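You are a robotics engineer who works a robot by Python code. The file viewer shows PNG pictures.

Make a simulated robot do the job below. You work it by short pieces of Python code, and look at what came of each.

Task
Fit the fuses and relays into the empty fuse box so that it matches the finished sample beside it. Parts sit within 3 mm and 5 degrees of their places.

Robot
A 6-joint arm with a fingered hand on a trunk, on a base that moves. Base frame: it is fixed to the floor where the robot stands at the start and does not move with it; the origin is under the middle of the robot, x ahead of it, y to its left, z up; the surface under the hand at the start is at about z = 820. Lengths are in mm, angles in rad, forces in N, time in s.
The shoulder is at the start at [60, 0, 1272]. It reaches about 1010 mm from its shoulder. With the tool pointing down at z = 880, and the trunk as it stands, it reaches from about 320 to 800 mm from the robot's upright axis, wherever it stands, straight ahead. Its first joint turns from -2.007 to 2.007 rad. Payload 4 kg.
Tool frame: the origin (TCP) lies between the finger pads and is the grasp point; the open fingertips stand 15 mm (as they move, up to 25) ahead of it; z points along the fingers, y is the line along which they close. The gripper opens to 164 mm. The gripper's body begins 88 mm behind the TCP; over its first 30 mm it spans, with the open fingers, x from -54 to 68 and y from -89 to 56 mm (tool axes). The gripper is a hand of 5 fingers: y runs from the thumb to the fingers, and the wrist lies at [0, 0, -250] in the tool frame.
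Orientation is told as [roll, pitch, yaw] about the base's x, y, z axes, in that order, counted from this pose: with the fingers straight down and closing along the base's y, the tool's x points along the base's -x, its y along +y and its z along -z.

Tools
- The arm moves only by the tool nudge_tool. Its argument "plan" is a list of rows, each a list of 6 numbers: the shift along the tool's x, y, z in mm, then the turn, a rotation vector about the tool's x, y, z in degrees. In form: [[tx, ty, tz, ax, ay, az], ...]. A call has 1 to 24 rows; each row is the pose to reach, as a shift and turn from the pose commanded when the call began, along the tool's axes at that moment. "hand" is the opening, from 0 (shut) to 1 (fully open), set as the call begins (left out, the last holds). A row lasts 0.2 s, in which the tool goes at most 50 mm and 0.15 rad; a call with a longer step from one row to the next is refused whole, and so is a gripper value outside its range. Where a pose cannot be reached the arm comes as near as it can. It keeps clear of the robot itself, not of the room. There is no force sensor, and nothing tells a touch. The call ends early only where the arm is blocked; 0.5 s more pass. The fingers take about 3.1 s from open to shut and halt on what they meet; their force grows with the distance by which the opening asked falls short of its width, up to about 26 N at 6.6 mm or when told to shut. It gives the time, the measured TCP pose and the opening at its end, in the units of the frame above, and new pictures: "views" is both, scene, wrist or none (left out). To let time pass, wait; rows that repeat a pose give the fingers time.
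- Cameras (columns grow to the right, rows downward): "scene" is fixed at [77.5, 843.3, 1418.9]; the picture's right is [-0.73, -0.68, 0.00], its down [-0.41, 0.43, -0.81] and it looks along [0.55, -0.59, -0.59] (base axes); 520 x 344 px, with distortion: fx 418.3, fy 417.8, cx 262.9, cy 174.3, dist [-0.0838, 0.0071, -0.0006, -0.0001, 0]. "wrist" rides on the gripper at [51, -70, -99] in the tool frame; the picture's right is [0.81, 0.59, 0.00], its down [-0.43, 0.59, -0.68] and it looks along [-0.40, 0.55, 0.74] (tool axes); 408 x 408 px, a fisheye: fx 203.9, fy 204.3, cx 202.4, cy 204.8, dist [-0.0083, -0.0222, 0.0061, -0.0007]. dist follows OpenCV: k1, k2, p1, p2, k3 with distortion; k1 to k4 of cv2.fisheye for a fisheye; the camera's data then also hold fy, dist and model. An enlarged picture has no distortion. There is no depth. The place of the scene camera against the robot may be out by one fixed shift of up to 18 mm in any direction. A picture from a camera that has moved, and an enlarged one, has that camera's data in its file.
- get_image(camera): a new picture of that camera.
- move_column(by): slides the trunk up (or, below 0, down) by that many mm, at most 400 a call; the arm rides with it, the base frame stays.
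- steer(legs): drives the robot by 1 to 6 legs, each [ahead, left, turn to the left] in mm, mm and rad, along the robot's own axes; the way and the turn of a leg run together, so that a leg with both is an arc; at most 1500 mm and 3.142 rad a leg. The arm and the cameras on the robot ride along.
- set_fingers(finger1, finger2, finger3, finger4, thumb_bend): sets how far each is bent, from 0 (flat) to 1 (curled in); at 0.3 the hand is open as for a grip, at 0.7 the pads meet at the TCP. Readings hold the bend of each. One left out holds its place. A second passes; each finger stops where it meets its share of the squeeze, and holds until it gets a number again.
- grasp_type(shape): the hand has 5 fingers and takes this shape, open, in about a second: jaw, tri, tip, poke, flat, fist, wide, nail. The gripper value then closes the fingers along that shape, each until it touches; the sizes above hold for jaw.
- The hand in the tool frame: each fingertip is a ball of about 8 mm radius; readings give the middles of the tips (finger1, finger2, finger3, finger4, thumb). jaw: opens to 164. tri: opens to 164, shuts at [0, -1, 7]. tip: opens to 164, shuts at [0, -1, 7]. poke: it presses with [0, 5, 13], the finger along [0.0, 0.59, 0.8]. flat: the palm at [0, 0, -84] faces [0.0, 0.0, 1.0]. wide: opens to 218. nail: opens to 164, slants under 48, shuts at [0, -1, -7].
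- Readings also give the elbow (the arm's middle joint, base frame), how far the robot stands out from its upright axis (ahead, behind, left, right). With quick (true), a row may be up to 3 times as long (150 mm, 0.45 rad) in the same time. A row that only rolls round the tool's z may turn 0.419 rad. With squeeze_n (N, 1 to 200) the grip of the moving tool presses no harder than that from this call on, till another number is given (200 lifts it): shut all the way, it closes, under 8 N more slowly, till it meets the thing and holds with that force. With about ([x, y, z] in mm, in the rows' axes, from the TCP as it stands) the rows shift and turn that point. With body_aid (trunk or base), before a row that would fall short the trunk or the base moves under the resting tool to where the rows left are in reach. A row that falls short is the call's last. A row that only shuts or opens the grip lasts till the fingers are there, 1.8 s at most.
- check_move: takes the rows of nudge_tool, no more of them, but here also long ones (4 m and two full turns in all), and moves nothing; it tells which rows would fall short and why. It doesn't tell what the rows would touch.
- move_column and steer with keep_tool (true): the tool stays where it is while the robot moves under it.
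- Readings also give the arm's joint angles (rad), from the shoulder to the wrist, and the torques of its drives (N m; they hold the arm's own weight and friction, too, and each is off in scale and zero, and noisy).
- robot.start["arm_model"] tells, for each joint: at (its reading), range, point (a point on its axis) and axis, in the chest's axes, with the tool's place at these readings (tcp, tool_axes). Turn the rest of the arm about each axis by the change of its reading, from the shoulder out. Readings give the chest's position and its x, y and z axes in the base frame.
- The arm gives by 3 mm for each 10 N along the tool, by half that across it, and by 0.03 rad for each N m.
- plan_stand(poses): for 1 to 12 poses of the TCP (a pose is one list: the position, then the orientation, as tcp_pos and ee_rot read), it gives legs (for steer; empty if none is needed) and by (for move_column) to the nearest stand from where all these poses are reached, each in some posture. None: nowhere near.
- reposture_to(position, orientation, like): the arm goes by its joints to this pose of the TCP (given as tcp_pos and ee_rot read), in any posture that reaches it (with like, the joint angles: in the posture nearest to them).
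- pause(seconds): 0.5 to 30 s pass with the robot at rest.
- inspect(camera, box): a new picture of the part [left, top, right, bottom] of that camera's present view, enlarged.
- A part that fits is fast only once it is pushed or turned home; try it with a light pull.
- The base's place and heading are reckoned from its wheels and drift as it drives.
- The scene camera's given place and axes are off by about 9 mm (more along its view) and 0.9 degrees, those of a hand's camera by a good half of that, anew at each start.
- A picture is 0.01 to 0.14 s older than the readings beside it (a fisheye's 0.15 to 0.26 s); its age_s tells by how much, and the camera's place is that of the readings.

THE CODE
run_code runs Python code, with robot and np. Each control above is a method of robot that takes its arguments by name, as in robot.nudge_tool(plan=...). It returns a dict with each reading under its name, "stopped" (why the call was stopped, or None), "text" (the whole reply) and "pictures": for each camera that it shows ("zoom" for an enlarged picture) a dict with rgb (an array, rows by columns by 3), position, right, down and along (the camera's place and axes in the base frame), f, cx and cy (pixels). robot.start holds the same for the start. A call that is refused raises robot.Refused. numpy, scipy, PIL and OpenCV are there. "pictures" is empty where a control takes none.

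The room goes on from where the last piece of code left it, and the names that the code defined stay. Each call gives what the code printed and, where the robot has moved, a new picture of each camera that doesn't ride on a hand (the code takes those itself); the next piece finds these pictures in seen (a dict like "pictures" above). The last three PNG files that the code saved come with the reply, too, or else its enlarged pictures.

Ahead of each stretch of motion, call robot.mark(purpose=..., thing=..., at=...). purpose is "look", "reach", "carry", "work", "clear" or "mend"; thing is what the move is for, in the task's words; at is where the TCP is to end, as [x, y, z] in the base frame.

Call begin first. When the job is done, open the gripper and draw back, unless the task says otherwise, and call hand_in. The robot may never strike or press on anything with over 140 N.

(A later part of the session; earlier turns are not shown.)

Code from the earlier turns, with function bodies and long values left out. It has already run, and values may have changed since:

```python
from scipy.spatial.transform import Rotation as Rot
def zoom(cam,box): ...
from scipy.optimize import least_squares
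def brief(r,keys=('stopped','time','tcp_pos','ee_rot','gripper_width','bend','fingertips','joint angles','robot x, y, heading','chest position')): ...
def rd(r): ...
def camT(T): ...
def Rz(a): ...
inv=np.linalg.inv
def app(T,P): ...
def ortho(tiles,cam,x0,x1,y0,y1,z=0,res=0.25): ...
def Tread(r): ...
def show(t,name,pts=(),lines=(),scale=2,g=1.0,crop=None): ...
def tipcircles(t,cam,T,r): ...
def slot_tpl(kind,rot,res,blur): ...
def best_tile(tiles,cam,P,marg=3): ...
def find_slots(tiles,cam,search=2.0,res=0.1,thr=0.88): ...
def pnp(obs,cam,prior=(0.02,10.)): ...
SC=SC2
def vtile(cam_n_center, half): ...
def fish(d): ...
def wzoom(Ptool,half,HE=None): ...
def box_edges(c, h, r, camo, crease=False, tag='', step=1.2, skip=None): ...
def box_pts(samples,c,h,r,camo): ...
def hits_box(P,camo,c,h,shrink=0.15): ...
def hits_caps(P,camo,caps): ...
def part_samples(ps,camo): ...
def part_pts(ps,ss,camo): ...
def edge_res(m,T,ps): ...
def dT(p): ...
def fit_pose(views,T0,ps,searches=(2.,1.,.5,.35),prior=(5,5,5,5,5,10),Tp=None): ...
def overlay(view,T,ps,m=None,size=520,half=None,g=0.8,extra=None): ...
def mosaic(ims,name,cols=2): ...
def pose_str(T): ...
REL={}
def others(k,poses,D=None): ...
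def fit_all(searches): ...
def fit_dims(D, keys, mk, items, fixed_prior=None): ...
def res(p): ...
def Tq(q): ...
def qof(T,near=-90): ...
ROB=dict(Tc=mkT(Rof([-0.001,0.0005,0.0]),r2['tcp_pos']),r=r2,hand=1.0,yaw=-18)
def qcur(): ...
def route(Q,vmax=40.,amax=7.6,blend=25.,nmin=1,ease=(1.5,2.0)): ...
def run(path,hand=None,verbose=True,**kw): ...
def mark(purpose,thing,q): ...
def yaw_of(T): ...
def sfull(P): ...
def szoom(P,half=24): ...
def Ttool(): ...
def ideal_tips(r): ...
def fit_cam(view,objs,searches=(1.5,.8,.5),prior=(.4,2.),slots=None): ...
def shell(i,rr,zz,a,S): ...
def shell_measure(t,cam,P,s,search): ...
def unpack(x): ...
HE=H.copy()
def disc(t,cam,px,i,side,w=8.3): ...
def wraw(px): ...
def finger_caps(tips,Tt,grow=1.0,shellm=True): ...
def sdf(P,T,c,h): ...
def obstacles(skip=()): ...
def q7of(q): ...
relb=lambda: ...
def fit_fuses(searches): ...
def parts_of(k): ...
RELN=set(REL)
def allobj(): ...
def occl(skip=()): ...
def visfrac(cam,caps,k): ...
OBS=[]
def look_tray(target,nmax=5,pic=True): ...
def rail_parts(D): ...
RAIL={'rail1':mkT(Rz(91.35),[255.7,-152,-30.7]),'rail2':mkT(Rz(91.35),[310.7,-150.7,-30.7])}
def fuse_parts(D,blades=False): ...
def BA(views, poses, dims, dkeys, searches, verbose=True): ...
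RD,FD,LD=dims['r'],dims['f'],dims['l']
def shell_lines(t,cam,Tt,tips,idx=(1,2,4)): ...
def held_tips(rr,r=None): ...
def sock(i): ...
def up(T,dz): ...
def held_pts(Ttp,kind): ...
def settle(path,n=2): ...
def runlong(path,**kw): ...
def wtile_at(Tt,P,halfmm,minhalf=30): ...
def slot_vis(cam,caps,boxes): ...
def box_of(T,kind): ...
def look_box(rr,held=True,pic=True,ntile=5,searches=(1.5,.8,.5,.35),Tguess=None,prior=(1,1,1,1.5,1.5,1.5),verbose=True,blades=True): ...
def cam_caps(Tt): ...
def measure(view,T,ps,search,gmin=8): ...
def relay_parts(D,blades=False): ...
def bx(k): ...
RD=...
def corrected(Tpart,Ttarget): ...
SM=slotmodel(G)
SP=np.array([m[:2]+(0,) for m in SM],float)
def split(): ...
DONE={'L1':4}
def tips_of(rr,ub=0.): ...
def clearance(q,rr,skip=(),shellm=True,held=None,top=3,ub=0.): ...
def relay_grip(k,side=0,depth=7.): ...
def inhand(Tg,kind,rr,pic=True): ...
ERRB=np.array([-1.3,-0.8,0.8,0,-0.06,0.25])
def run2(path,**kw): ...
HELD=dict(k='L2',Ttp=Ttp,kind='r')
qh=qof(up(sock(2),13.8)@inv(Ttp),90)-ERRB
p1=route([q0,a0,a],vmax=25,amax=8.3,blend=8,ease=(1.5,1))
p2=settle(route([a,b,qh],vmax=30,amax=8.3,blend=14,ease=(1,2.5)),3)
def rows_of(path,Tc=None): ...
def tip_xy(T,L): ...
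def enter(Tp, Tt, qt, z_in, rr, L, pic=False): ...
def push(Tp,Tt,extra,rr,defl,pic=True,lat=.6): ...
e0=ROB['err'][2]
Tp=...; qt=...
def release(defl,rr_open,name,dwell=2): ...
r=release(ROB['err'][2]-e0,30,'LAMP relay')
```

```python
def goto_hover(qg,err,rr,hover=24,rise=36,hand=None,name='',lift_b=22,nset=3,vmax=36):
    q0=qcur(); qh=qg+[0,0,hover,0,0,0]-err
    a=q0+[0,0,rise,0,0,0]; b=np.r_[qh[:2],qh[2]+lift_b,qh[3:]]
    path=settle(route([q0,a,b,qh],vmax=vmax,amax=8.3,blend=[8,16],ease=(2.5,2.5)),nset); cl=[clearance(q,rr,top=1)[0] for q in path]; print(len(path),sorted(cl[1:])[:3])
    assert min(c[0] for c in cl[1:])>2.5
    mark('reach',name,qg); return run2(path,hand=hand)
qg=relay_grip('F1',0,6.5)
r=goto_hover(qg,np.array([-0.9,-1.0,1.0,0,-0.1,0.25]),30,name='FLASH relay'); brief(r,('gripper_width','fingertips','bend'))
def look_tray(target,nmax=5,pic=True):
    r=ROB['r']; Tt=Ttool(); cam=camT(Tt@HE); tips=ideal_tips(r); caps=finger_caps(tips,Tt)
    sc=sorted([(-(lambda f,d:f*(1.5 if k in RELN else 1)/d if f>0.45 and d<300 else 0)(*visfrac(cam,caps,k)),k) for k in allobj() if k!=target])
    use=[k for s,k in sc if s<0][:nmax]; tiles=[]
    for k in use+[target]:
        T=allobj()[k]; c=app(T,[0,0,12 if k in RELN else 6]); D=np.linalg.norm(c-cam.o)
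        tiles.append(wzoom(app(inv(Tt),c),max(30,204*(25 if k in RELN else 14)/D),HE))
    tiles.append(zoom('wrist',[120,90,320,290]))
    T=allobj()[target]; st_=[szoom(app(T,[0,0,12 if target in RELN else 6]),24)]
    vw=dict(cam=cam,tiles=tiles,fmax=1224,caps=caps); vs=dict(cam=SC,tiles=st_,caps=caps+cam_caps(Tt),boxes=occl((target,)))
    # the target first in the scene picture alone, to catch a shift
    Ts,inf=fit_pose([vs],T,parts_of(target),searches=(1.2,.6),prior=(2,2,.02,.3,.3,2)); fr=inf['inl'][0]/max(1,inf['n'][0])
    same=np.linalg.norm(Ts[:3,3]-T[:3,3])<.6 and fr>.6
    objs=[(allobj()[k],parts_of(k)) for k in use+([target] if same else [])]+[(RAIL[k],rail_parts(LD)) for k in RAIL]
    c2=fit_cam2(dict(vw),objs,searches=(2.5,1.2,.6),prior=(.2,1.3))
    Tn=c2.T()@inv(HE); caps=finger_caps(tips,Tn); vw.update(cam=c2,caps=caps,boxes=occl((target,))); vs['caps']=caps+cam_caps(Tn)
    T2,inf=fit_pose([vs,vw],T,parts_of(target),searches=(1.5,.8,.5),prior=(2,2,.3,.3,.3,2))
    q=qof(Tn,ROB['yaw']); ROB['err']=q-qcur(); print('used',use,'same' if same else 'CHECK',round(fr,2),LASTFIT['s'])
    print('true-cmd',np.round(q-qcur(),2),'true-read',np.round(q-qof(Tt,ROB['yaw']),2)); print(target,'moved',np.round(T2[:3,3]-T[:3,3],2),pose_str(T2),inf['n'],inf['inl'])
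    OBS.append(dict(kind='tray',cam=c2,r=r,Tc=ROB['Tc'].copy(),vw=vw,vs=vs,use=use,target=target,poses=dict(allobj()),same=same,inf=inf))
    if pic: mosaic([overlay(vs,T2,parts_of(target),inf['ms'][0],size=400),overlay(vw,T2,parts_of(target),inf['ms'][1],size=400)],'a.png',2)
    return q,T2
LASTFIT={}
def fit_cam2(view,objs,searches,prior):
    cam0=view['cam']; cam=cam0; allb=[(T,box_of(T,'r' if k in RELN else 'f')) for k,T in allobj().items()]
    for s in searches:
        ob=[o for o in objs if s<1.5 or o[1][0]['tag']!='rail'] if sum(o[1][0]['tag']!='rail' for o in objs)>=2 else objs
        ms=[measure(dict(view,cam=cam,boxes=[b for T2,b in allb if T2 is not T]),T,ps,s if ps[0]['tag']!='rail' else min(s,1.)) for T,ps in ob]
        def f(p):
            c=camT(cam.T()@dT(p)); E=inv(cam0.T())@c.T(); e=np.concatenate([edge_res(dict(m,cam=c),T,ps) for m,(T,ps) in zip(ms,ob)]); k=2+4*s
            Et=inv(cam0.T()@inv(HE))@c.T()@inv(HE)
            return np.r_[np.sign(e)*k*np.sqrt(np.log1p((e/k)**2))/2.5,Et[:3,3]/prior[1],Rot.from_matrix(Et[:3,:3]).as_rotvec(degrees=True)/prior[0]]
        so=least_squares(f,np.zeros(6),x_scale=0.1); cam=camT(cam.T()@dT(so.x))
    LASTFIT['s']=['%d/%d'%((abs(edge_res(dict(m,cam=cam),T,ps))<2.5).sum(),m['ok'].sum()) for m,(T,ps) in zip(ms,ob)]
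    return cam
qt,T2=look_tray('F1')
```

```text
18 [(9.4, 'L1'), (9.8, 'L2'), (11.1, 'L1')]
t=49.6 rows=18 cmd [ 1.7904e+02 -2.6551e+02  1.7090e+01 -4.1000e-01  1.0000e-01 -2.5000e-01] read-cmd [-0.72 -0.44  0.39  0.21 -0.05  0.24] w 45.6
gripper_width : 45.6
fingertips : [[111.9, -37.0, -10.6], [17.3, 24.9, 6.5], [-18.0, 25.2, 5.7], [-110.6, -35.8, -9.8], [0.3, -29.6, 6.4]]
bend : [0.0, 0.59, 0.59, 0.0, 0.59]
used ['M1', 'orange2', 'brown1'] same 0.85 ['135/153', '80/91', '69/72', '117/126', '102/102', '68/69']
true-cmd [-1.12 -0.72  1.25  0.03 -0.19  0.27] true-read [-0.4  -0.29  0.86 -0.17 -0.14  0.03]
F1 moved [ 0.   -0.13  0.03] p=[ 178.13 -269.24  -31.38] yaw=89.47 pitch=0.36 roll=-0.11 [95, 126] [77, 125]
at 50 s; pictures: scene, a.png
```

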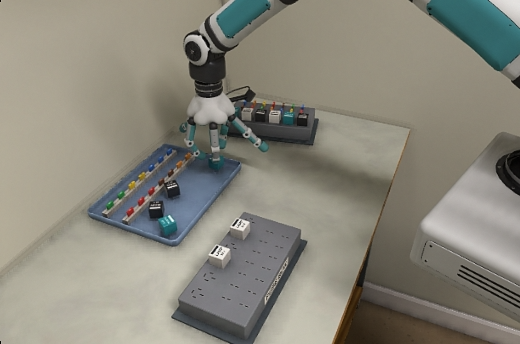

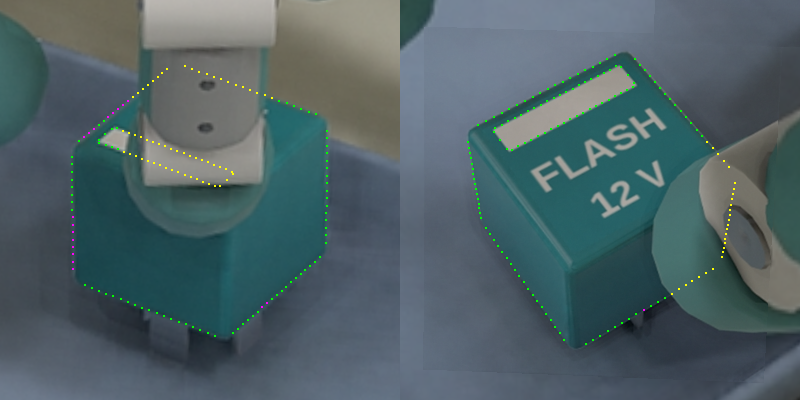

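```python
def grip_relay(k,qg,qt,name,hand=0.14):
    qc=qg-(qt-qcur()); mark('reach',name,qg)
    run(route([qcur(),qc],vmax=12,ease=(1,2)))
    r=run([qc],hand=hand); brief(r,('gripper_width','fingertips','bend'))
    Ttp=inhand(up(np.eye(4),-1.5)@inv(Tq(qg))@REL[k],'r',23,pic=False)
    HELD.clear(); HELD.update(k=k,Ttp=Ttp,kind='r',name=name); del REL[k]
def carry_relay(i,near,err=ERRB,ub=.27,go=True,over=24):
    Ttp=HELD['Ttp']; q0=qcur(); qh=qof(up(sock(i),13.8)@inv(Ttp),near)-err; sg=np.sign(qh[3]-q0[3])
    a=q0+[0,0,56,8*sg,0,0]; b=np.r_[qh[:2],qh[2]+over,qh[3:]]-[0,0,0,1*sg,0,0]
    path=settle(route([q0,a,b,qh],vmax=34,amax=8.3,blend=[14,9],ease=(1.5,2.5)),4)
    cl=[clearance(q+err,24.5,held=held_pts(Ttp,'r'),top=1,ub=ub)[0] for q in path]; print(len(path),cl, 'seated',clearance(qh+err-[0,0,15,0,0,0],25,ub=ub))
    assert min(c[0] for c in cl)>1
    if not go: return
    mark('carry',HELD['name'],qh-[0,0,14,0,0,0]); r=run2(path); brief(r,('gripper_width','fingertips','bend'))
    ROB['err']=.5*(qof(Ttool(),ROB['yaw'])-qcur()+err)
    return look_box(24)
assert OBS[-1]['same']
grip_relay('F1',qg,qt,'FLASH relay')
qt,Tp=carry_relay(5,-90); T=split()
```

```text
t=50.7 rows=4 cmd [ 1.7927e+02 -2.6579e+02 -7.1600e+00 -4.4000e-01  1.9000e-01 -2.7000e-01] read-cmd [-1.76 -0.42  0.44  0.24 -0.14  0.27] w 45.6
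t=52.0 rows=1 cmd [ 1.7927e+02 -2.6579e+02 -7.1600e+00 -4.4000e-01  1.9000e-01 -2.7000e-01] read-cmd [-1.86 -0.39  0.64  0.24 -0.14  0.27] w 30.3
gripper_width : 30.3
fingertips : [[105.3, -33.6, -3.6], [10.9, 17.6, 4.9], [-11.9, 18.2, 4.9], [-103.0, -33.5, -2.8], [0.0, -19.4, 5.4]]
bend : [0.13, 0.64, 0.64, 0.14, 0.63]
in hand p=[ -0.36  -1.85 -23.16] yaw=90.22 pitch=0.37 roll=-0.35 [118] [106] [0.07 0.03 0.07 0.08 0.12 0.08]
18 [(13.6, 'table'), (38.8, 'rimC'), (53.3, 'rimA'), (47.6, 'rimA'), (47.5, 'rimA'), (48.9, 'rimA'), (46.0, 'box'), (38.4, 'L1'), (21.9, 'L1'), (20.9, 'L1'), (24.9, 'L1'), (18.3, 'L1'), (7.5, 'L1'), (2.8, 'box'), (2.8, 'box'), (2.8, 'box'), (2.8, 'box'), (2.8, 'box')] seated [(2.9, 'L1'), (4.9, 'box'), (6.5, 'L2')]
t=55.8 rows=18 cmd [  3.   -94.71  36.16 -90.22   0.41  -0.62] read-cmd [-1.55 -0.87  1.68  0.29 -0.08  0.38] w 30.4
gripper_width : 30.4
fingertips : [[99.8, -33.1, -0.1], [11.7, 16.7, 4.7], [-11.8, 16.5, 4.6], [-89.3, -28.9, 5.2], [-0.4, -21.9, 6.2]]
bend : [0.16, 0.65, 0.65, 0.27, 0.63]
slots 14 rms 0.58 scene slots 2 [0. 0.] | true-cmd [-1.19 -1.56  1.09  0.24  0.08  0.38] true-read [ 0.36 -0.69 -0.59 -0.04  0.15 -0.  ]
part p=[ -0.34 -95.75  14.22] yaw=0.18 pitch=-1.27 roll=0.23 [57, 120] [53, 112] [0.04 0.02 0.04 0.07 0.09 0.07]
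in hand p=[ -0.32  -2.25 -23.03] yaw=90.16 pitch=-1.04 roll=-0.26
wrist only p=[ -0.36 -95.74  14.21] yaw=0.19 pitch=-1.19 roll=0.26 [120] [110] scene resid [0.05 0.03]
at 56 s; pictures: scene, a.png
```

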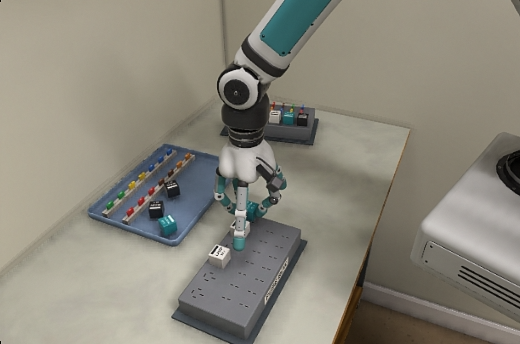

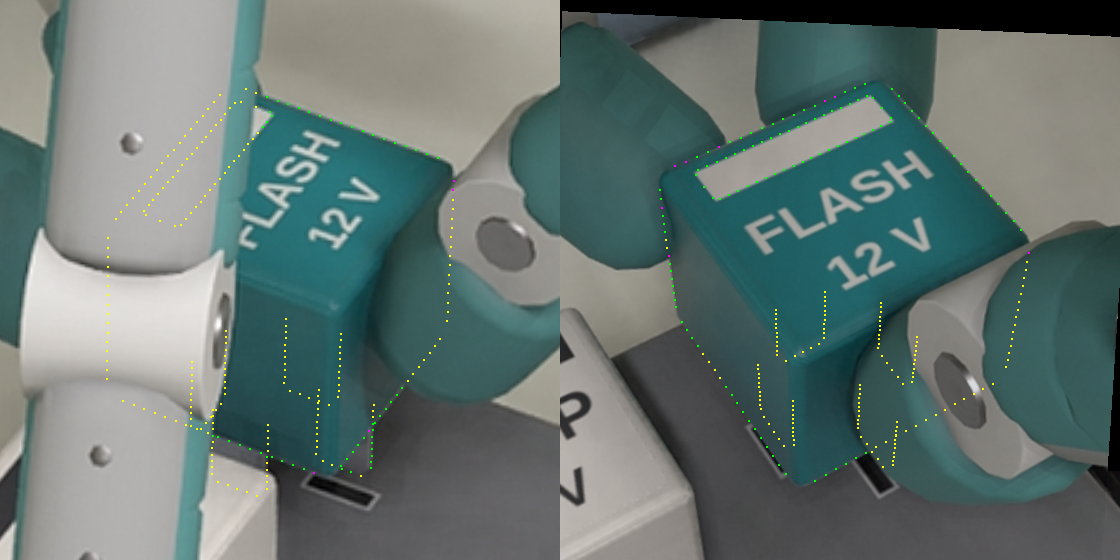

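```python
def insert_relay(i,qt,Tp):
    e0=ROB['err'][2]; ROB['e0']=e0
    qt,Tp=enter(Tp,sock(i),qt,7.3,24,11)
    assert Tp[2,3]<9.8 and np.linalg.norm(Tp[:2,3]-sock(i)[:2,3])<.7
    qt,Tp=push(Tp,sock(i),8.0,24,ROB['err'][2]-e0)
    ok=Tp[2,3]<0.05 and np.linalg.norm(Tp[:2,3]-sock(i)[:2,3])<.4; print('SEATED' if ok else 'NOT SEATED')
    if ok: DONE[HELD['k']]=i; REL[HELD['k']]=up(sock(i),-0.25)
    return ok
ok=insert_relay(5,qt,Tp); print(ROB['r']['bend'])
```

```text
t=57.3 rows=7 cmd [  3.84 -93.88  29.16 -90.4    0.19   0.66] read-cmd [-2.05 -0.33  0.98  0.07  0.15  0.25] w 30.2
slots 26 rms 0.7 scene slots 2 [0. 0.] | true-cmd [-0.96 -0.87  1.69  0.01  0.2   0.33] true-read [ 1.09 -0.54  0.71 -0.07  0.05  0.08]
part p=[-4.000e-02 -9.474e+01  7.910e+00] yaw=-0.21 pitch=0.46 roll=-1.27 [48, 123] [46, 107] [0.04 0.02 0.04 0.07 0.1  0.07]
in hand p=[  0.16  -2.52 -22.99] yaw=90.19 pitch=-0.52 roll=-1.66
t=59.1 rows=8 cmd [  3.78 -94.24  13.6  -90.4    0.19   0.66] read-cmd [-2.94 -0.3   6.54  0.13  0.15  0.08] w 31.4
slots 16 rms 0.45 scene slots 2 [0. 0.] | true-cmd [-1.51 -1.06  7.74  0.08  0.2   0.16] true-read [ 1.43 -0.76  1.2  -0.06  0.05  0.08]
part p=[ 1.00e-02 -9.49e+01 -1.20e-01] yaw=0.32 pitch=-0.15 roll=0.18 [43, 126] [41, 108] [0.04 0.03 0.04 0.08 0.1  0.07]
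in hand p=[ -0.24  -1.95 -21.5 ] yaw=90.66 pitch=-0.96 roll=-0.22
SEATED
[0.16, 0.65, 0.65, 0.27, 0.63]
at 59 s; pictures: scene, a.png
```

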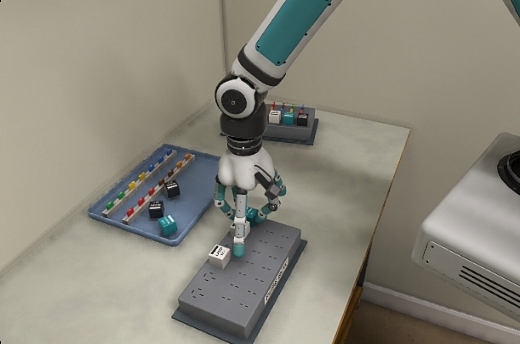

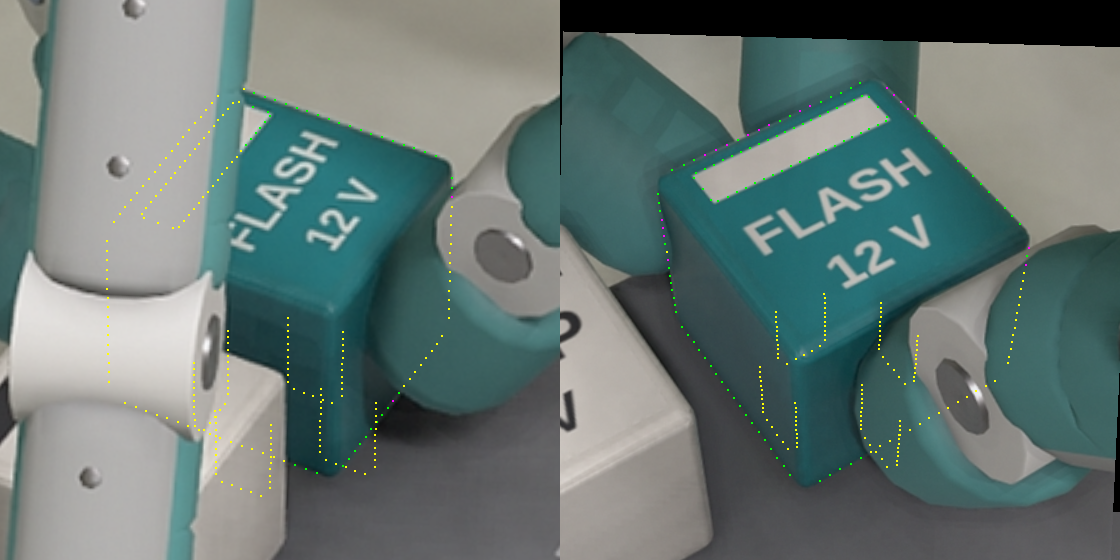

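```python
r=release(ROB['err'][2]-ROB['e0'],28.5,'FLASH relay',dwell=3)
qg=relay_grip('M2',-90,6.5); print(qg,clearance(qg,27.5,('M2',)),clearance(qg,24,('M2',),ub=.27),clearance(qg,24,('M2',),ub=.15))
```

```text
t=60.6 rows=5 cmd [  3.78 -94.24  19.95 -90.4    0.19   0.66] read-cmd [-1.74 -0.48  0.19 -0.1   0.27  0.08] w 40.9
fingertips : [[107.7, -34.9, -5.9], [15.0, 21.5, 6.1], [-15.6, 22.6, 5.9], [-103.6, -34.3, -2.8], [-0.2, -26.3, 6.3]]
bend : [0.1, 0.61, 0.61, 0.12, 0.6]
[205.04028264 -62.36308172  -6.0254384  -59.83016789   0.
   0.        ] [(5.1, 'red2'), (10.1, 'rail1'), (13.3, 'red3')] [(-4.5, 'M1'), (6.8, 'red2'), (10.0, 'rimD')] [(6.8, 'red2'), (7.5, 'M1'), (12.1, 'rail1')]
at 61 s; pictures: scene
```

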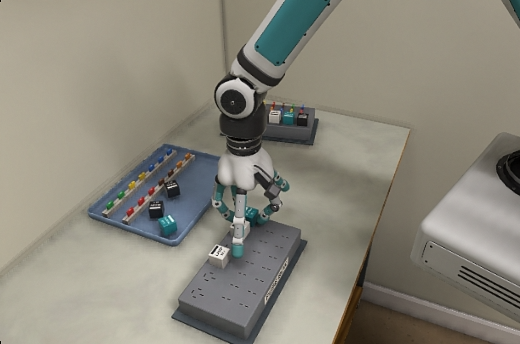

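```python
r=goto_hover(qg,np.array([-1.0,-1.0,1.1,0,-0.1,0.25]),28.5,name='MAIN relay')
qt,T2=look_tray('M2')
assert OBS[-1]['same']
def grip_relay(k,qg,qt,name,hand=0.0,flat=True):
    qc=qg-(qt-qcur()); mark('reach',name,qg)
    run(route([qcur(),qc],vmax=12,ease=(1,2)))
    r=run([qc],hand=hand); brief(r,('gripper_width','fingertips','bend'))
    if flat:
        r=robot.set_fingers(finger1=0,finger4=0); ROB['r']=rd(r); brief(r,('time','gripper_width','fingertips','bend'))
    Ttp=inhand(up(np.eye(4),-1.5)@inv(Tq(qg))@REL[k],'r',23,pic=False)
    HELD.clear(); HELD.update(k=k,Ttp=Ttp,kind='r',name=name); del REL[k]
grip_relay('M2',qg,qt,'MAIN relay')
carry_relay(0,-180,ub=.05,go=False)
```

```text
13 [(11.1, 'F1'), (11.3, 'M2'), (11.3, 'M2')]
t=63.3 rows=13 cmd [ 2.0604e+02 -6.1360e+01  1.6870e+01 -5.9830e+01  1.0000e-01 -2.5000e-01] read-cmd [-0.19 -0.73  0.28 -0.08 -0.11  0.24] w 39.4
used ['F2', 'green2', 'yellow2', 'orange2', 'red2'] same 0.9 ['145/154', '67/75', '85/90', '88/91', '59/68', '106/124', '123/123', '77/77']
true-cmd [-0.52 -0.35  0.46 -0.02 -0.19  0.24] true-read [-0.33  0.38  0.18  0.06 -0.08 -0.  ]
M2 moved [-0.02 -0.05  0.18] p=[202.77 -63.72 -31.34] yaw=120.09 pitch=0.09 roll=-0.45 [71, 124] [58, 102]
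t=64.4 rows=4 cmd [ 2.0556e+02 -6.2010e+01 -6.4800e+00 -5.9810e+01  1.9000e-01 -2.4000e-01] read-cmd [-1.26 -0.    1.34 -0.09 -0.2   0.24] w 39.4
t=65.7 rows=1 cmd [ 2.0556e+02 -6.2010e+01 -6.4800e+00 -5.9810e+01  1.9000e-01 -2.4000e-01] read-cmd [-1.26 -0.    1.34 -0.09 -0.2   0.24] w 28.2
gripper_width : 28.2
fingertips : [[103.3, -32.9, -2.5], [12.2, 18.3, 5.6], [-10.7, 18.5, 5.1], [-103.9, -33.6, -3.1], [0.0, -19.9, 5.7]]
bend : [0.14, 0.64, 0.64, 0.14, 0.63]
time : 66.6
gripper_width : 98.7
fingertips : [[110.3, -36.1, -10.1], [10.7, 17.9, 6.0], [-10.7, 18.5, 5.1], [-111.5, -35.8, -8.9], [0.0, -19.9, 5.7]]
bend : [0.01, 0.64, 0.64, 0.02, 0.63]
in hand p=[  0.82  -1.17 -25.14] yaw=179.77 pitch=-0.02 roll=-0.11 [113] [107] [0.03 0.06 0.06 0.08 0.04 0.06]
22 [(12.1, 'table'), (29.3, 'F2'), (31.0, 'F2'), (22.8, 'F2'), (23.0, 'F2'), (23.9, 'F2'), (25.7, 'F2'), (35.8, 'F2'), (31.9, 'L1'), (32.8, 'L1'), (39.2, 'L2'), (33.9, 'L2'), (27.6, 'box'), (22.4, 'L2'), (25.7, 'box'), (25.7, 'box'), (9.4, 'box'), (2.8, 'box'), (2.8, 'box'), (2.8, 'box'), (2.8, 'box'), (2.8, 'box')] seated [(6.7, 'box'), (19.4, 'L2'), (49.7, 'table')]
at 67 s; pictures: scene, a.png
```

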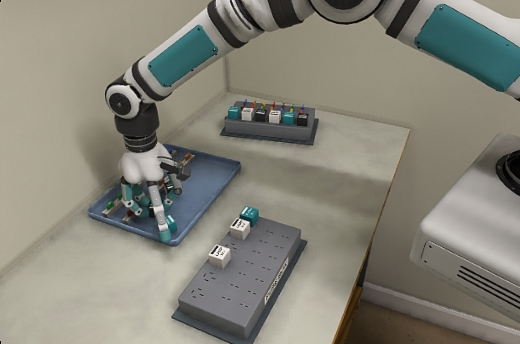

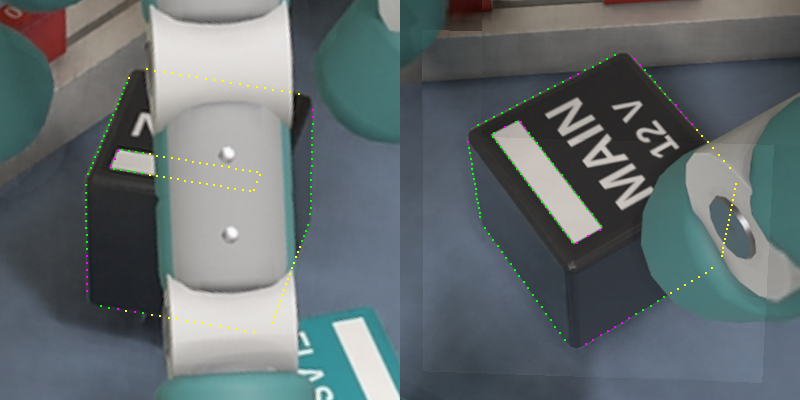

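```python
qt,Tp=carry_relay(0,-180,ub=.05); T=split()
assert np.linalg.norm(T[:3,3]-Tp[:3,3])<.4 and Tp[2,3]>12
ok=insert_relay(0,qt,Tp); print(ROB['r']['bend'])
```

```text
22 [(12.1, 'table'), (29.3, 'F2'), (31.0, 'F2'), (22.8, 'F2'), (23.0, 'F2'), (23.9, 'F2'), (25.7, 'F2'), (35.8, 'F2'), (31.9, 'L1'), (32.8, 'L1'), (39.2, 'L2'), (33.9, 'L2'), (27.6, 'box'), (22.4, 'L2'), (25.7, 'box'), (25.7, 'box'), (9.4, 'box'), (2.8, 'box'), (2.8, 'box'), (2.8, 'box'), (2.8, 'box'), (2.8, 'box')] seated [(6.7, 'box'), (19.4, 'L2'), (49.7, 'table')]
t=71.1 rows=22 cmd [ 2.1300e+00  9.4590e+01  3.8140e+01 -1.7977e+02  1.7000e-01 -2.3000e-01] read-cmd [-2.26 -0.52  0.88  0.34  0.23  0.4 ] w 99.3
gripper_width : 99.3
fingertips : [[112.4, -35.8, -12.0], [10.7, 17.9, 6.0], [-10.7, 18.5, 5.1], [-111.5, -35.8, -8.9], [0.0, -19.9, 5.7]]
bend : [0.0, 0.64, 0.64, 0.02, 0.63]
slots 15 rms 0.62 scene slots 1 [0. 0.] | true-cmd [-2.2  -0.99  0.66  0.3   0.38  0.5 ] true-read [ 0.06 -0.46 -0.22 -0.04  0.16  0.1 ]
part p=[-0.93 95.73 14.64] yaw=0.18 pitch=0.99 roll=0.44 [128, 121] [104, 106] [0.02 0.03 0.01 0.07 0.05 0.05]
in hand p=[  0.74  -1.91 -24.18] yaw=179.64 pitch=0.71 roll=-0.11
wrist only p=[-1.14 95.3  14.09] yaw=0.24 pitch=0.95 roll=0.29 [119] [115] scene resid [0.37 0.3 ]
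Traceback (most recent call last):
  File "code63", line 3, in <module>
    assert np.linalg.norm(T[:3,3]-Tp[:3,3])<.4 and Tp[2,3]>12
           ^^^^^^^^^^^^^^^^^^^^^^^^^^^^^^^^^^^^^^^^^^^^^^^^^^
AssertionError
at 71 s; pictures: scene, a.png
```

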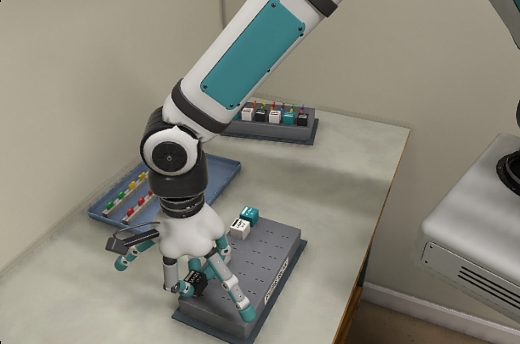

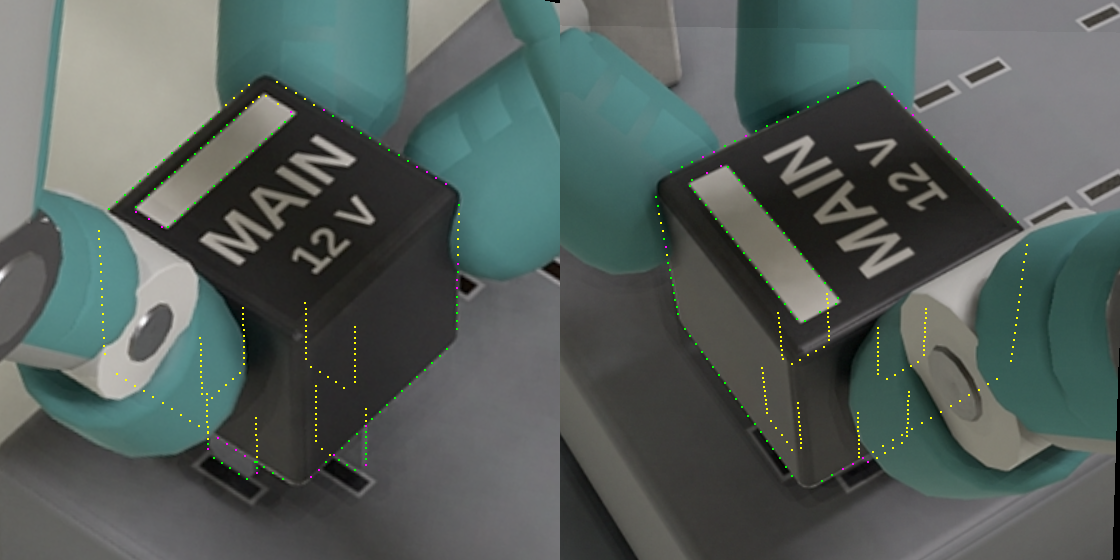

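```python
def slot_outline():
    P=[]
    for m in SM:
        L=(7.5 if m[3]=='r' else 6.4)/2; W=(2.0 if m[3]=='r' else 1.85)/2
        for a,b in ((L,W),(-L,W),(L,-W),(-L,-W)): P.append((m[0]+(b if m[2] else a),m[1]+(a if m[2] else b),0))
    return np.array(P)
SO=slot_outline()
o=OBS[-1]; ps=relay_parts(RD,True); Tc_=Tp.copy(); 
ex=[(p,0) for p in SO if np.linalg.norm(p[:2]-Tp[:2,3])<45]
Tv=up(Tp,-14)
def ov2(v,T,ps,ctr,half,size=600):
    p0=[dict(ps[0],c=tuple(app(inv(T),ctr)),h=(.01,.01,.01),r=0.)]+ps
    return overlay(v,T,p0,None,size=size,half=half,extra=ex)
mosaic([ov2(o['vs'],Tp,ps,np.array([0,95,5.]),18),ov2(o['vw'],Tp,ps,np.array([0,95,8.]),20)],'a.png')
c=o['cam']; k=[x[0] for x in o['ob']]; print(SP[k][:,:2].tolist()); print(np.round(np.sqrt(np.diag(pnp(o['ob'],c,prior=(.005,2.))[2])),4))
m=measure(o['vw'],T,relay_parts(RD),.6); print(np.round(edge_res(m,T,relay_parts(RD))*m['sg'][m['ok']],2))
m=measure(o['vw'],Tp,relay_parts(RD),.6); print(np.round(edge_res(m,Tp,relay_parts(RD))*m['sg'][m['ok']],2))
```

```text
[[-52.75, 84.0], [-52.75, 56.0], [-43.25, -28.0], [-52.75, -28.0], [-43.25, -56.0], [-52.75, -56.0], [-43.25, -84.0], [-52.75, -84.0], [-75.25, 56.0], [-84.75, 56.0], [-75.25, 28.0], [-84.75, 28.0], [-84.75, 0.0], [-75.25, -84.0], [-84.75, -84.0]]
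[0.0009 0.0009 0.0006 0.2012 0.1919 0.1997]
[ 0.01  0.01  0.    0.01  0.06  0.17 -0.08 -0.07 -0.1  -0.1  -0.1   0.05
  0.05  0.05  0.09  0.08  0.04  0.03  0.02 -0.01  0.32  0.31  0.24  0.22
 -0.01 -0.03 -0.03 -0.05 -0.02 -0.   -0.01  0.01  0.01  0.01  0.04  0.04
  0.04  0.06  0.05  0.05  0.04  0.05  0.05  0.03  0.02  0.02  0.03  0.02
  0.02  0.01  0.01  0.01  0.01  0.01  0.    0.01 -0.01 -0.02 -0.01 -0.02
 -0.02 -0.02  0.02  0.03  0.03  0.04  0.04  0.06  0.06 -0.22  0.33 -0.01
  0.02  0.01  0.01 -0.01 -0.01 -0.01 -0.01  0.   -0.   -0.   -0.01 -0.
 -0.01 -0.01 -0.01 -0.01 -0.01 -0.01 -0.01 -0.02 -0.02 -0.02 -0.02 -0.01
 -0.02 -0.01  0.01  0.02  0.02  0.02  0.02  0.02  0.01  0.01  0.02  0.01
  0.01  0.01  0.    0.01  0.    0.   -0.   -0.   -0.01  0.  ]
[ 0.07  0.06  0.06  0.07  0.11  0.23 -0.02 -0.01 -0.04 -0.05 -0.05  0.11
  0.1   0.1   0.15  0.14  0.1   0.09  0.08 -0.14  0.19  0.18  0.11  0.1
 -0.11 -0.12 -0.13 -0.15 -0.12 -0.1  -0.11 -0.09 -0.09 -0.09 -0.06 -0.06
 -0.07 -0.05 -0.06 -0.05 -0.06 -0.06 -0.06  0.08  0.08  0.08  0.08  0.07
  0.07  0.06  0.07  0.06  0.06  0.06  0.06  0.06  0.05  0.04  0.04  0.03
  0.04  0.04 -0.01  0.    0.    0.01  0.01  0.02  0.02  0.1   0.28  0.12
  0.03 -0.08  0.08  0.07  0.07 -0.   -0.   -0.01 -0.01 -0.   -0.01 -0.01
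 -0.01 -0.01 -0.01 -0.01 -0.01 -0.01 -0.01 -0.02 -0.02 -0.02 -0.02 -0.02
 -0.03 -0.02 -0.02 -0.02  0.03  0.04  0.04  0.04  0.04  0.04  0.03  0.03
  0.03  0.03  0.03  0.03  0.02  0.02  0.02  0.02  0.02  0.02  0.01  0.02]
at 71 s; pictures: a.png
```

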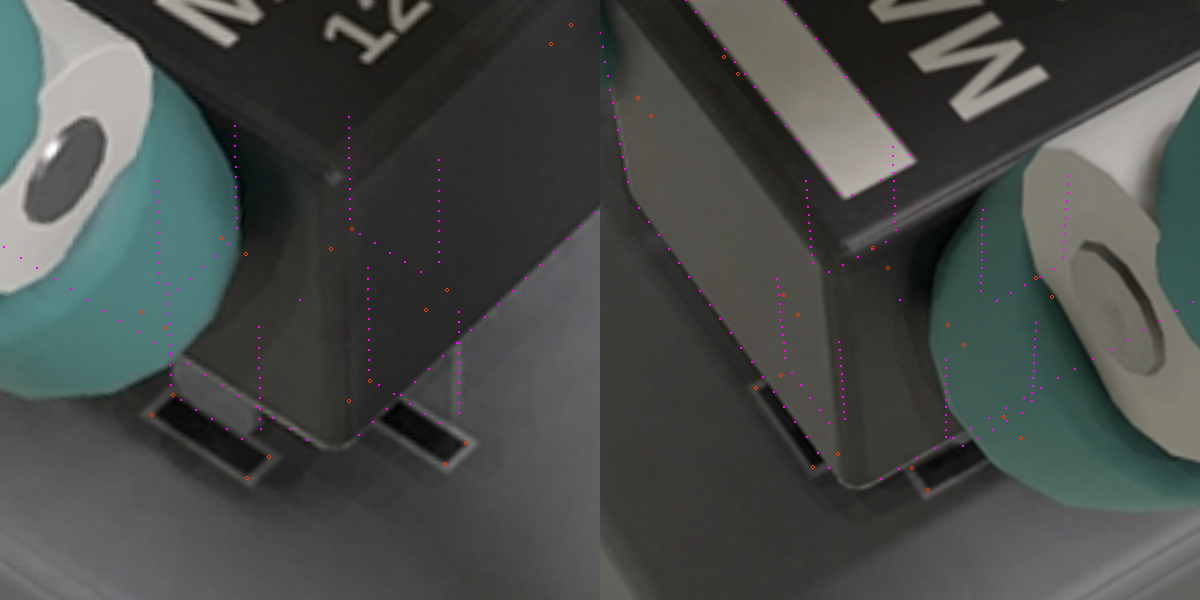

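```python
ok=insert_relay(0,qt,Tp); print(ROB['r']['bend'],ROB['r']['fingertips']); T=split()
```

```text
t=72.6 rows=7 cmd [   2.66   94.03   30.85 -179.95   -0.28   -1.22] read-cmd [-0.83  0.56  0.36  0.06  0.22  0.07] w 99.3
slots 16 rms 0.79 scene slots 1 [0. 0.] | true-cmd [-1.66 -0.58  2.36 -0.03  0.29  0.09] true-read [-0.83 -1.14  1.99 -0.09  0.07  0.02]
part p=[ 0.23 95.01  8.69] yaw=-0.40 pitch=0.46 roll=-0.04 [101, 119] [86, 111] [0.01 0.03 0.01 0.07 0.03 0.04]
in hand p=[  1.25  -1.57 -24.49] yaw=179.58 pitch=1.59 roll=-0.06
t=74.3 rows=8 cmd [   2.45   94.01   15.61 -179.95   -0.28   -1.22] read-cmd [-1.81 -0.51  7.31 -0.06  0.16 -0.11] w 99.3
slots 16 rms 0.37 scene slots 1 [0. 0.] | true-cmd [-1.83 -0.55  7.13 -0.05  0.32  0.08] true-read [-0.02 -0.04 -0.18  0.    0.17  0.18]
part p=[ 7.000e-02  9.503e+01 -3.800e-01] yaw=-0.20 pitch=0.29 roll=0.07 [84, 117] [79, 111] [0.02 0.03 0.01 0.07 0.05 0.05]
in hand p=[  1.01  -1.55 -23.1 ] yaw=179.80 pitch=1.43 roll=0.02
SEATED
[0.0, 0.64, 0.65, 0.02, 0.63] [[112.4, -35.8, -12.0], [10.7, 17.9, 6.0], [-10.7, 18.5, 5.1], [-111.5, -35.8, -8.9], [0.8, -20.1, 5.4]]
wrist only p=[-0.1  94.67 -0.74] yaw=-0.19 pitch=0.33 roll=-0.13 [111] [102] scene resid [0.31 0.14]
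at 74 s; pictures: scene, a.png
```

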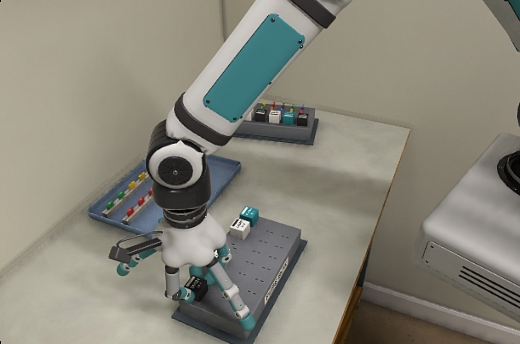

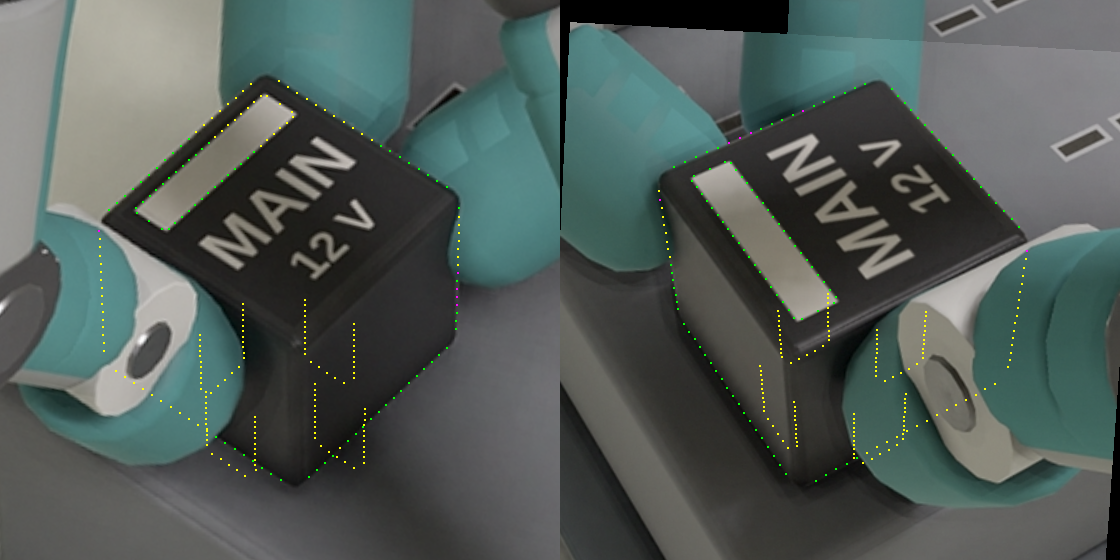

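```python
q0=qcur(); d=ROB['err'][2]-ROB['e0']; mark('clear','MAIN relay',q0+[0,0,35,0,0,0])
run([q0+[0,0,d*.55,0,0,0],q0+[0,0,d-.4,0,0,0]])
r=robot.set_fingers(finger2=0.59,finger3=0.59,thumb_bend=0.59); ROB['r']=rd(r); brief(r,('time','gripper_width','fingertips','bend'))
t=wzoom([0,0,5],50,HE); tp=ideal_tips(r); show(t,'b.png',lines=shell_lines(t,camT(HE),np.eye(4),tp),g=.8)
qg=relay_grip('F2',0,6.5); print(qg,clearance(qg,28,('F2',)),clearance(qg,24,('F2',),ub=.27))
```

```text
t=74.9 rows=2 cmd [   2.45   94.01   21.68 -179.95   -0.28   -1.22] read-cmd [-1.81  0.12  1.34 -0.06  0.21  0.01] w 99.3
time : 76.1
gripper_width : 98.5
fingertips : [[112.4, -35.8, -12.0], [17.9, 25.1, 5.3], [-18.2, 25.5, 6.6], [-111.5, -35.8, -8.9], [0.0, -30.9, 6.1]]
bend : [0.0, 0.59, 0.59, 0.02, 0.59]
[ 152.3288842   -37.19926102   -5.94310496 -209.8794783     0.
    0.        ] [(6.0, 'rimA'), (7.6, 'rimD'), (18.7, 'red2')] [(4.2, 'red3'), (5.2, 'red2'), (6.5, 'rimA')]
at 76 s; pictures: scene, b.png
```

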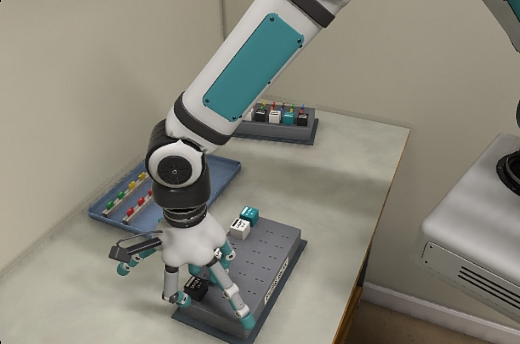

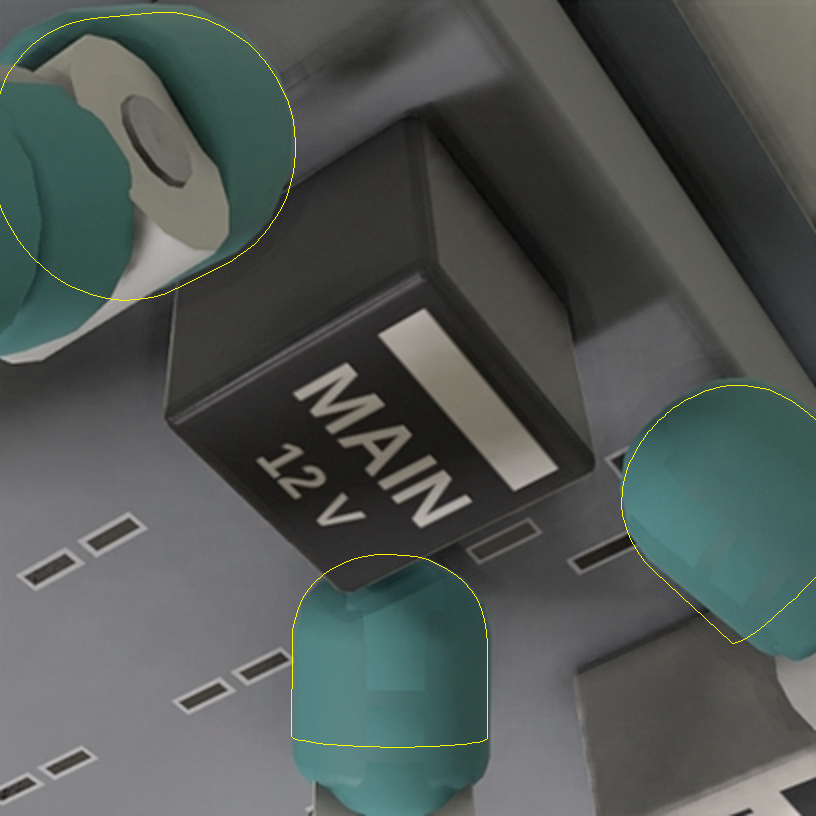

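```python
r=goto_hover(qg,np.array([-1.0,-0.9,1.0,0,0.1,0.25]),30,name='FLASH relay',hand=(28.5-8)/82); brief(r,('gripper_width','fingertips','bend'))
qt,T2=look_tray('F2')
assert OBS[-1]['same']
grip_relay('F2',qg,qt,'FLASH relay')
carry_relay(1,-90,ub=.05,go=False,err=np.array([-1.5,-0.9,1.0,0.2,0.15,0.35]))
```

```text
13 [(11.3, 'M2'), (11.8, 'F2'), (11.8, 'F2')]
t=78.8 rows=13 cmd [ 1.5333e+02 -3.6300e+01  1.7060e+01 -2.0988e+02 -1.0000e-01 -2.5000e-01] read-cmd [-1.1  -0.84  0.99  0.13 -0.05 -0.  ] w 40.9
gripper_width : 40.9
fingertips : [[110.5, -35.4, -9.1], [16.7, 23.0, 6.3], [-17.1, 23.1, 6.7], [-113.0, -37.1, -11.5], [0.0, -28.0, 7.0]]
bend : [0.0, 0.6, 0.6, 0.0, 0.6]
used ['red3', 'red2', 'M2', 'L1'] same 0.91 ['55/76', '64/85', '118/129', '115/127', '106/125', '79/79', '0/0']
true-cmd [-0.83 -1.53  0.44  0.1   0.04  0.16] true-read [ 0.27 -0.69 -0.56 -0.03  0.09  0.16]
F2 moved [0.06 0.07 0.1 ] p=[153.69 -34.87 -31.34] yaw=-119.86 pitch=0.16 roll=0.03 [63, 124] [57, 103]
t=79.9 rows=4 cmd [ 1.5316e+02 -3.5670e+01 -6.3800e+00 -2.0998e+02 -4.0000e-02 -1.6000e-01] read-cmd [-2.03 -1.01  0.83  0.24 -0.11 -0.1 ] w 40.9
t=81.0 rows=1 cmd [ 1.5316e+02 -3.5670e+01 -6.3800e+00 -2.0998e+02 -4.0000e-02 -1.6000e-01] read-cmd [-2.03 -1.01  0.63  0.24 -0.11 -0.1 ] w 27.4
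gripper_width : 27.4
fingertips : [[108.9, -36.2, -7.9], [10.5, 16.3, 5.6], [-10.2, 16.2, 5.4], [-109.3, -35.2, -9.3], [-0.1, -20.8, 6.0]]
bend : [0.09, 0.64, 0.64, 0.01, 0.63]
time : 82.0
gripper_width : 99.0
fingertips : [[112.4, -36.1, -10.7], [10.4, 17.1, 5.5], [-10.2, 16.2, 5.4], [-108.3, -36.3, -6.6], [-0.1, -20.8, 6.0]]
bend : [0.0, 0.65, 0.64, 0.07, 0.63]
in hand p=[ -1.22  -2.29 -23.78] yaw=89.98 pitch=-0.96 roll=0.60 [121] [115] [0.05 0.03 0.06 0.08 0.12 0.08]
22 [(13.6, 'table'), (35.3, 'rimD'), (40.1, 'L2'), (31.0, 'L2'), (28.8, 'L2'), (29.7, 'L2'), (31.0, 'L2'), (35.4, 'L2'), (42.1, 'L1'), (35.5, 'L2'), (25.0, 'L2'), (15.9, 'L2'), (10.7, 'L2'), (7.4, 'L2'), (7.7, 'L2'), (13.5, 'L2'), (7.2, 'L2'), (2.8, 'box'), (2.8, 'box'), (2.8, 'box'), (2.8, 'box'), (2.8, 'box')] seated [(2.7, 'L2'), (3.8, 'M2'), (5.1, 'box')]
at 82 s; pictures: scene, a.png
```

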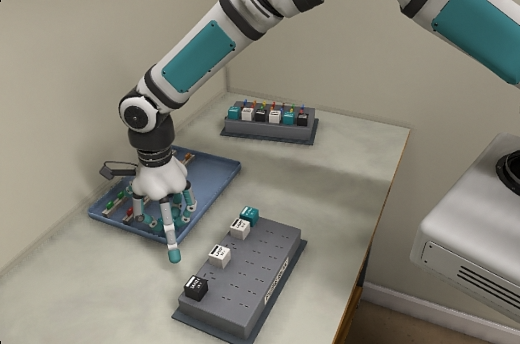

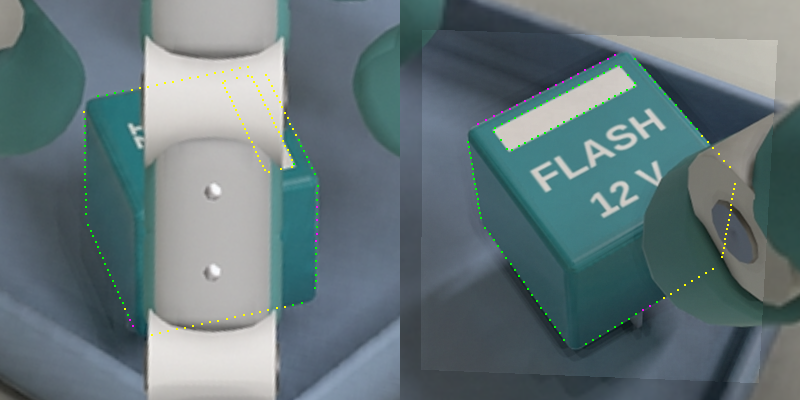

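```python
qt,Tp=carry_relay(1,-90,ub=.05,err=np.array([-1.5,-0.9,1.0,0.2,0.15,0.35]),over=32); T=split()
```

```text
22 [(13.7, 'table'), (35.8, 'rimD'), (40.1, 'L2'), (31.7, 'L2'), (30.4, 'L2'), (31.9, 'L2'), (33.9, 'L2'), (39.1, 'L2'), (45.2, 'L1'), (35.4, 'L2'), (25.9, 'L2'), (18.9, 'L2'), (14.3, 'L2'), (9.5, 'L2'), (12.5, 'L2'), (15.5, 'L2'), (7.3, 'L2'), (2.8, 'box'), (2.8, 'box'), (2.8, 'box'), (2.8, 'box'), (2.8, 'box')] seated [(2.7, 'L2'), (3.8, 'M2'), (5.1, 'box')]
t=86.5 rows=22 cmd [  4.19  56.93  36.55 -90.18  -0.75   0.61] read-cmd [-2.02  0.12 -0.12  0.13 -0.17  0.25] w 99.0
gripper_width : 99.0
fingertips : [[112.4, -36.1, -10.7], [10.4, 17.1, 5.5], [-10.4, 18.0, 5.4], [-108.7, -35.7, -7.1], [-0.1, -20.8, 6.0]]
bend : [0.0, 0.65, 0.65, 0.05, 0.63]
slots 25 rms 0.38 scene slots 3 [-0.04  0.02] | true-cmd [-1.54 -0.72  0.28  0.09 -0.17  0.48] true-read [ 0.48 -0.84  0.41 -0.04 -0.    0.23]
part p=[ 0.29 56.97 12.58] yaw=-0.23 pitch=0.33 roll=-0.33 [116, 126] [85, 111] [0.04 0.02 0.04 0.07 0.08 0.07]
in hand p=[ -1.15  -1.9  -24.27] yaw=89.86 pitch=-0.75 roll=0.60
wrist only p=[ 0.12 57.06 12.84] yaw=-0.31 pitch=0.14 roll=-0.48 [128] [115] scene resid [0.11 0.02]
at 87 s; pictures: scene, a.png
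```

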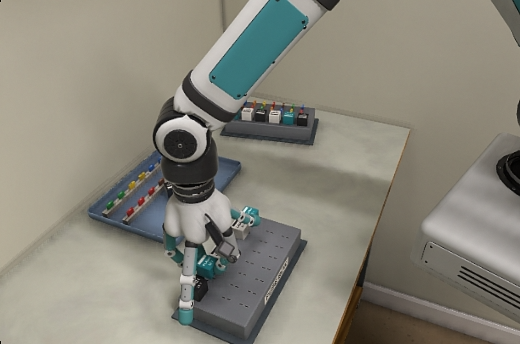

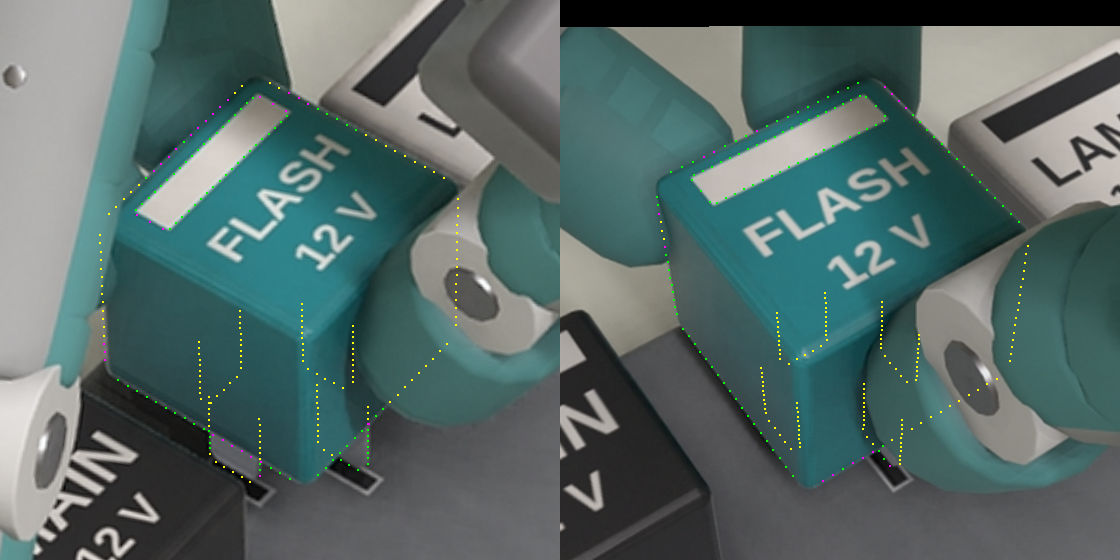

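```python
ok=insert_relay(1,qt,Tp)
def release_f(bend,name,bt=None):
    q0=qcur(); d=ROB['err'][2]-ROB['e0']; mark('clear',name,q0+[0,0,35,0,0,0])
    if d>1: run([q0+[0,0,d*.55,0,0,0],q0+[0,0,d-.4,0,0,0]])
    r=robot.set_fingers(finger2=bend,finger3=bend,thumb_bend=bt or bend); ROB['r']=rd(r); brief(r,('time','fingertips','bend'))
if ok: release_f(0.595,'FLASH relay')
for side in (0,180):
    qg=relay_grip('M1',side,6.5); print(qg,q7of(qg),clearance(qg,28,('M1',)),clearance(qg,24,('M1',),ub=.15))
```

```text
t=88.0 rows=7 cmd [  3.76  56.84  31.28 -89.95  -0.43   0.27] read-cmd [-1.37 -0.39 -0.46 -0.04 -0.33  0.3 ] w 99.0
slots 26 rms 0.7 scene slots 3 [-0.07  0.  ] | true-cmd [-1.36 -0.62  1.17 -0.17 -0.34  0.51] true-read [ 0.01 -0.23  1.63 -0.13 -0.01  0.22]
part p=[-4.000e-02  5.715e+01  8.730e+00] yaw=-0.25 pitch=-0.08 roll=-0.41 [82, 126] [62, 112] [0.05 0.02 0.04 0.08 0.1  0.07]
in hand p=[ -1.25  -2.12 -23.74] yaw=89.87 pitch=-0.85 roll=0.36
t=89.9 rows=9 cmd [  3.8   56.68  15.19 -89.95  -0.43   0.27] read-cmd [-1.82  0.43  7.03 -0.15 -0.21  0.18] w 99.0
slots 25 rms 0.48 scene slots 3 [-0.05  0.08] | true-cmd [-1.36 -0.4   7.21 -0.14 -0.28  0.36] true-read [ 0.46 -0.82  0.17  0.01 -0.07  0.18]
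part p=[ 0.   57.3  -0.31] yaw=-0.18 pitch=-0.06 roll=0.29 [64, 126] [56, 114] [0.05 0.04 0.04 0.11 0.1  0.1 ]
in hand p=[ -1.29  -2.19 -22.72] yaw=89.91 pitch=-0.69 roll=1.00
SEATED
t=90.7 rows=2 cmd [  3.8   56.68  21.71 -89.95  -0.43   0.27] read-cmd [-1.94 -0.59  1.51 -0.21 -0.44  0.3 ] w 99.0
time : 92.0
fingertips : [[112.4, -36.1, -10.7], [18.2, 25.6, 5.7], [-17.8, 24.9, 6.0], [-118.5, -38.0, -16.8], [-0.3, -31.2, 6.0]]
bend : [0.0, 0.59, 0.59, 0.0, 0.58]
[ 212.43267061 -134.36177807   -5.99791236   52.11274124    0.
    0.        ] -140.49680558376596 [(7.9, 'brown2'), (11.0, 'rail1'), (15.4, 'green1')] [(7.4, 'green1'), (10.5, 'brown2'), (12.7, 'rail1')]
[ 216.53661808 -137.55514856   -5.99791236 -127.88725876    0.
    0.        ] 39.245513741757634 [(-0.9, 'brown2'), (6.5, 'red1'), (6.9, 'rail1')] [(1.3, 'brown2'), (6.8, 'red3'), (7.3, 'rail1')]
at 92 s; pictures: scene, a.png
```

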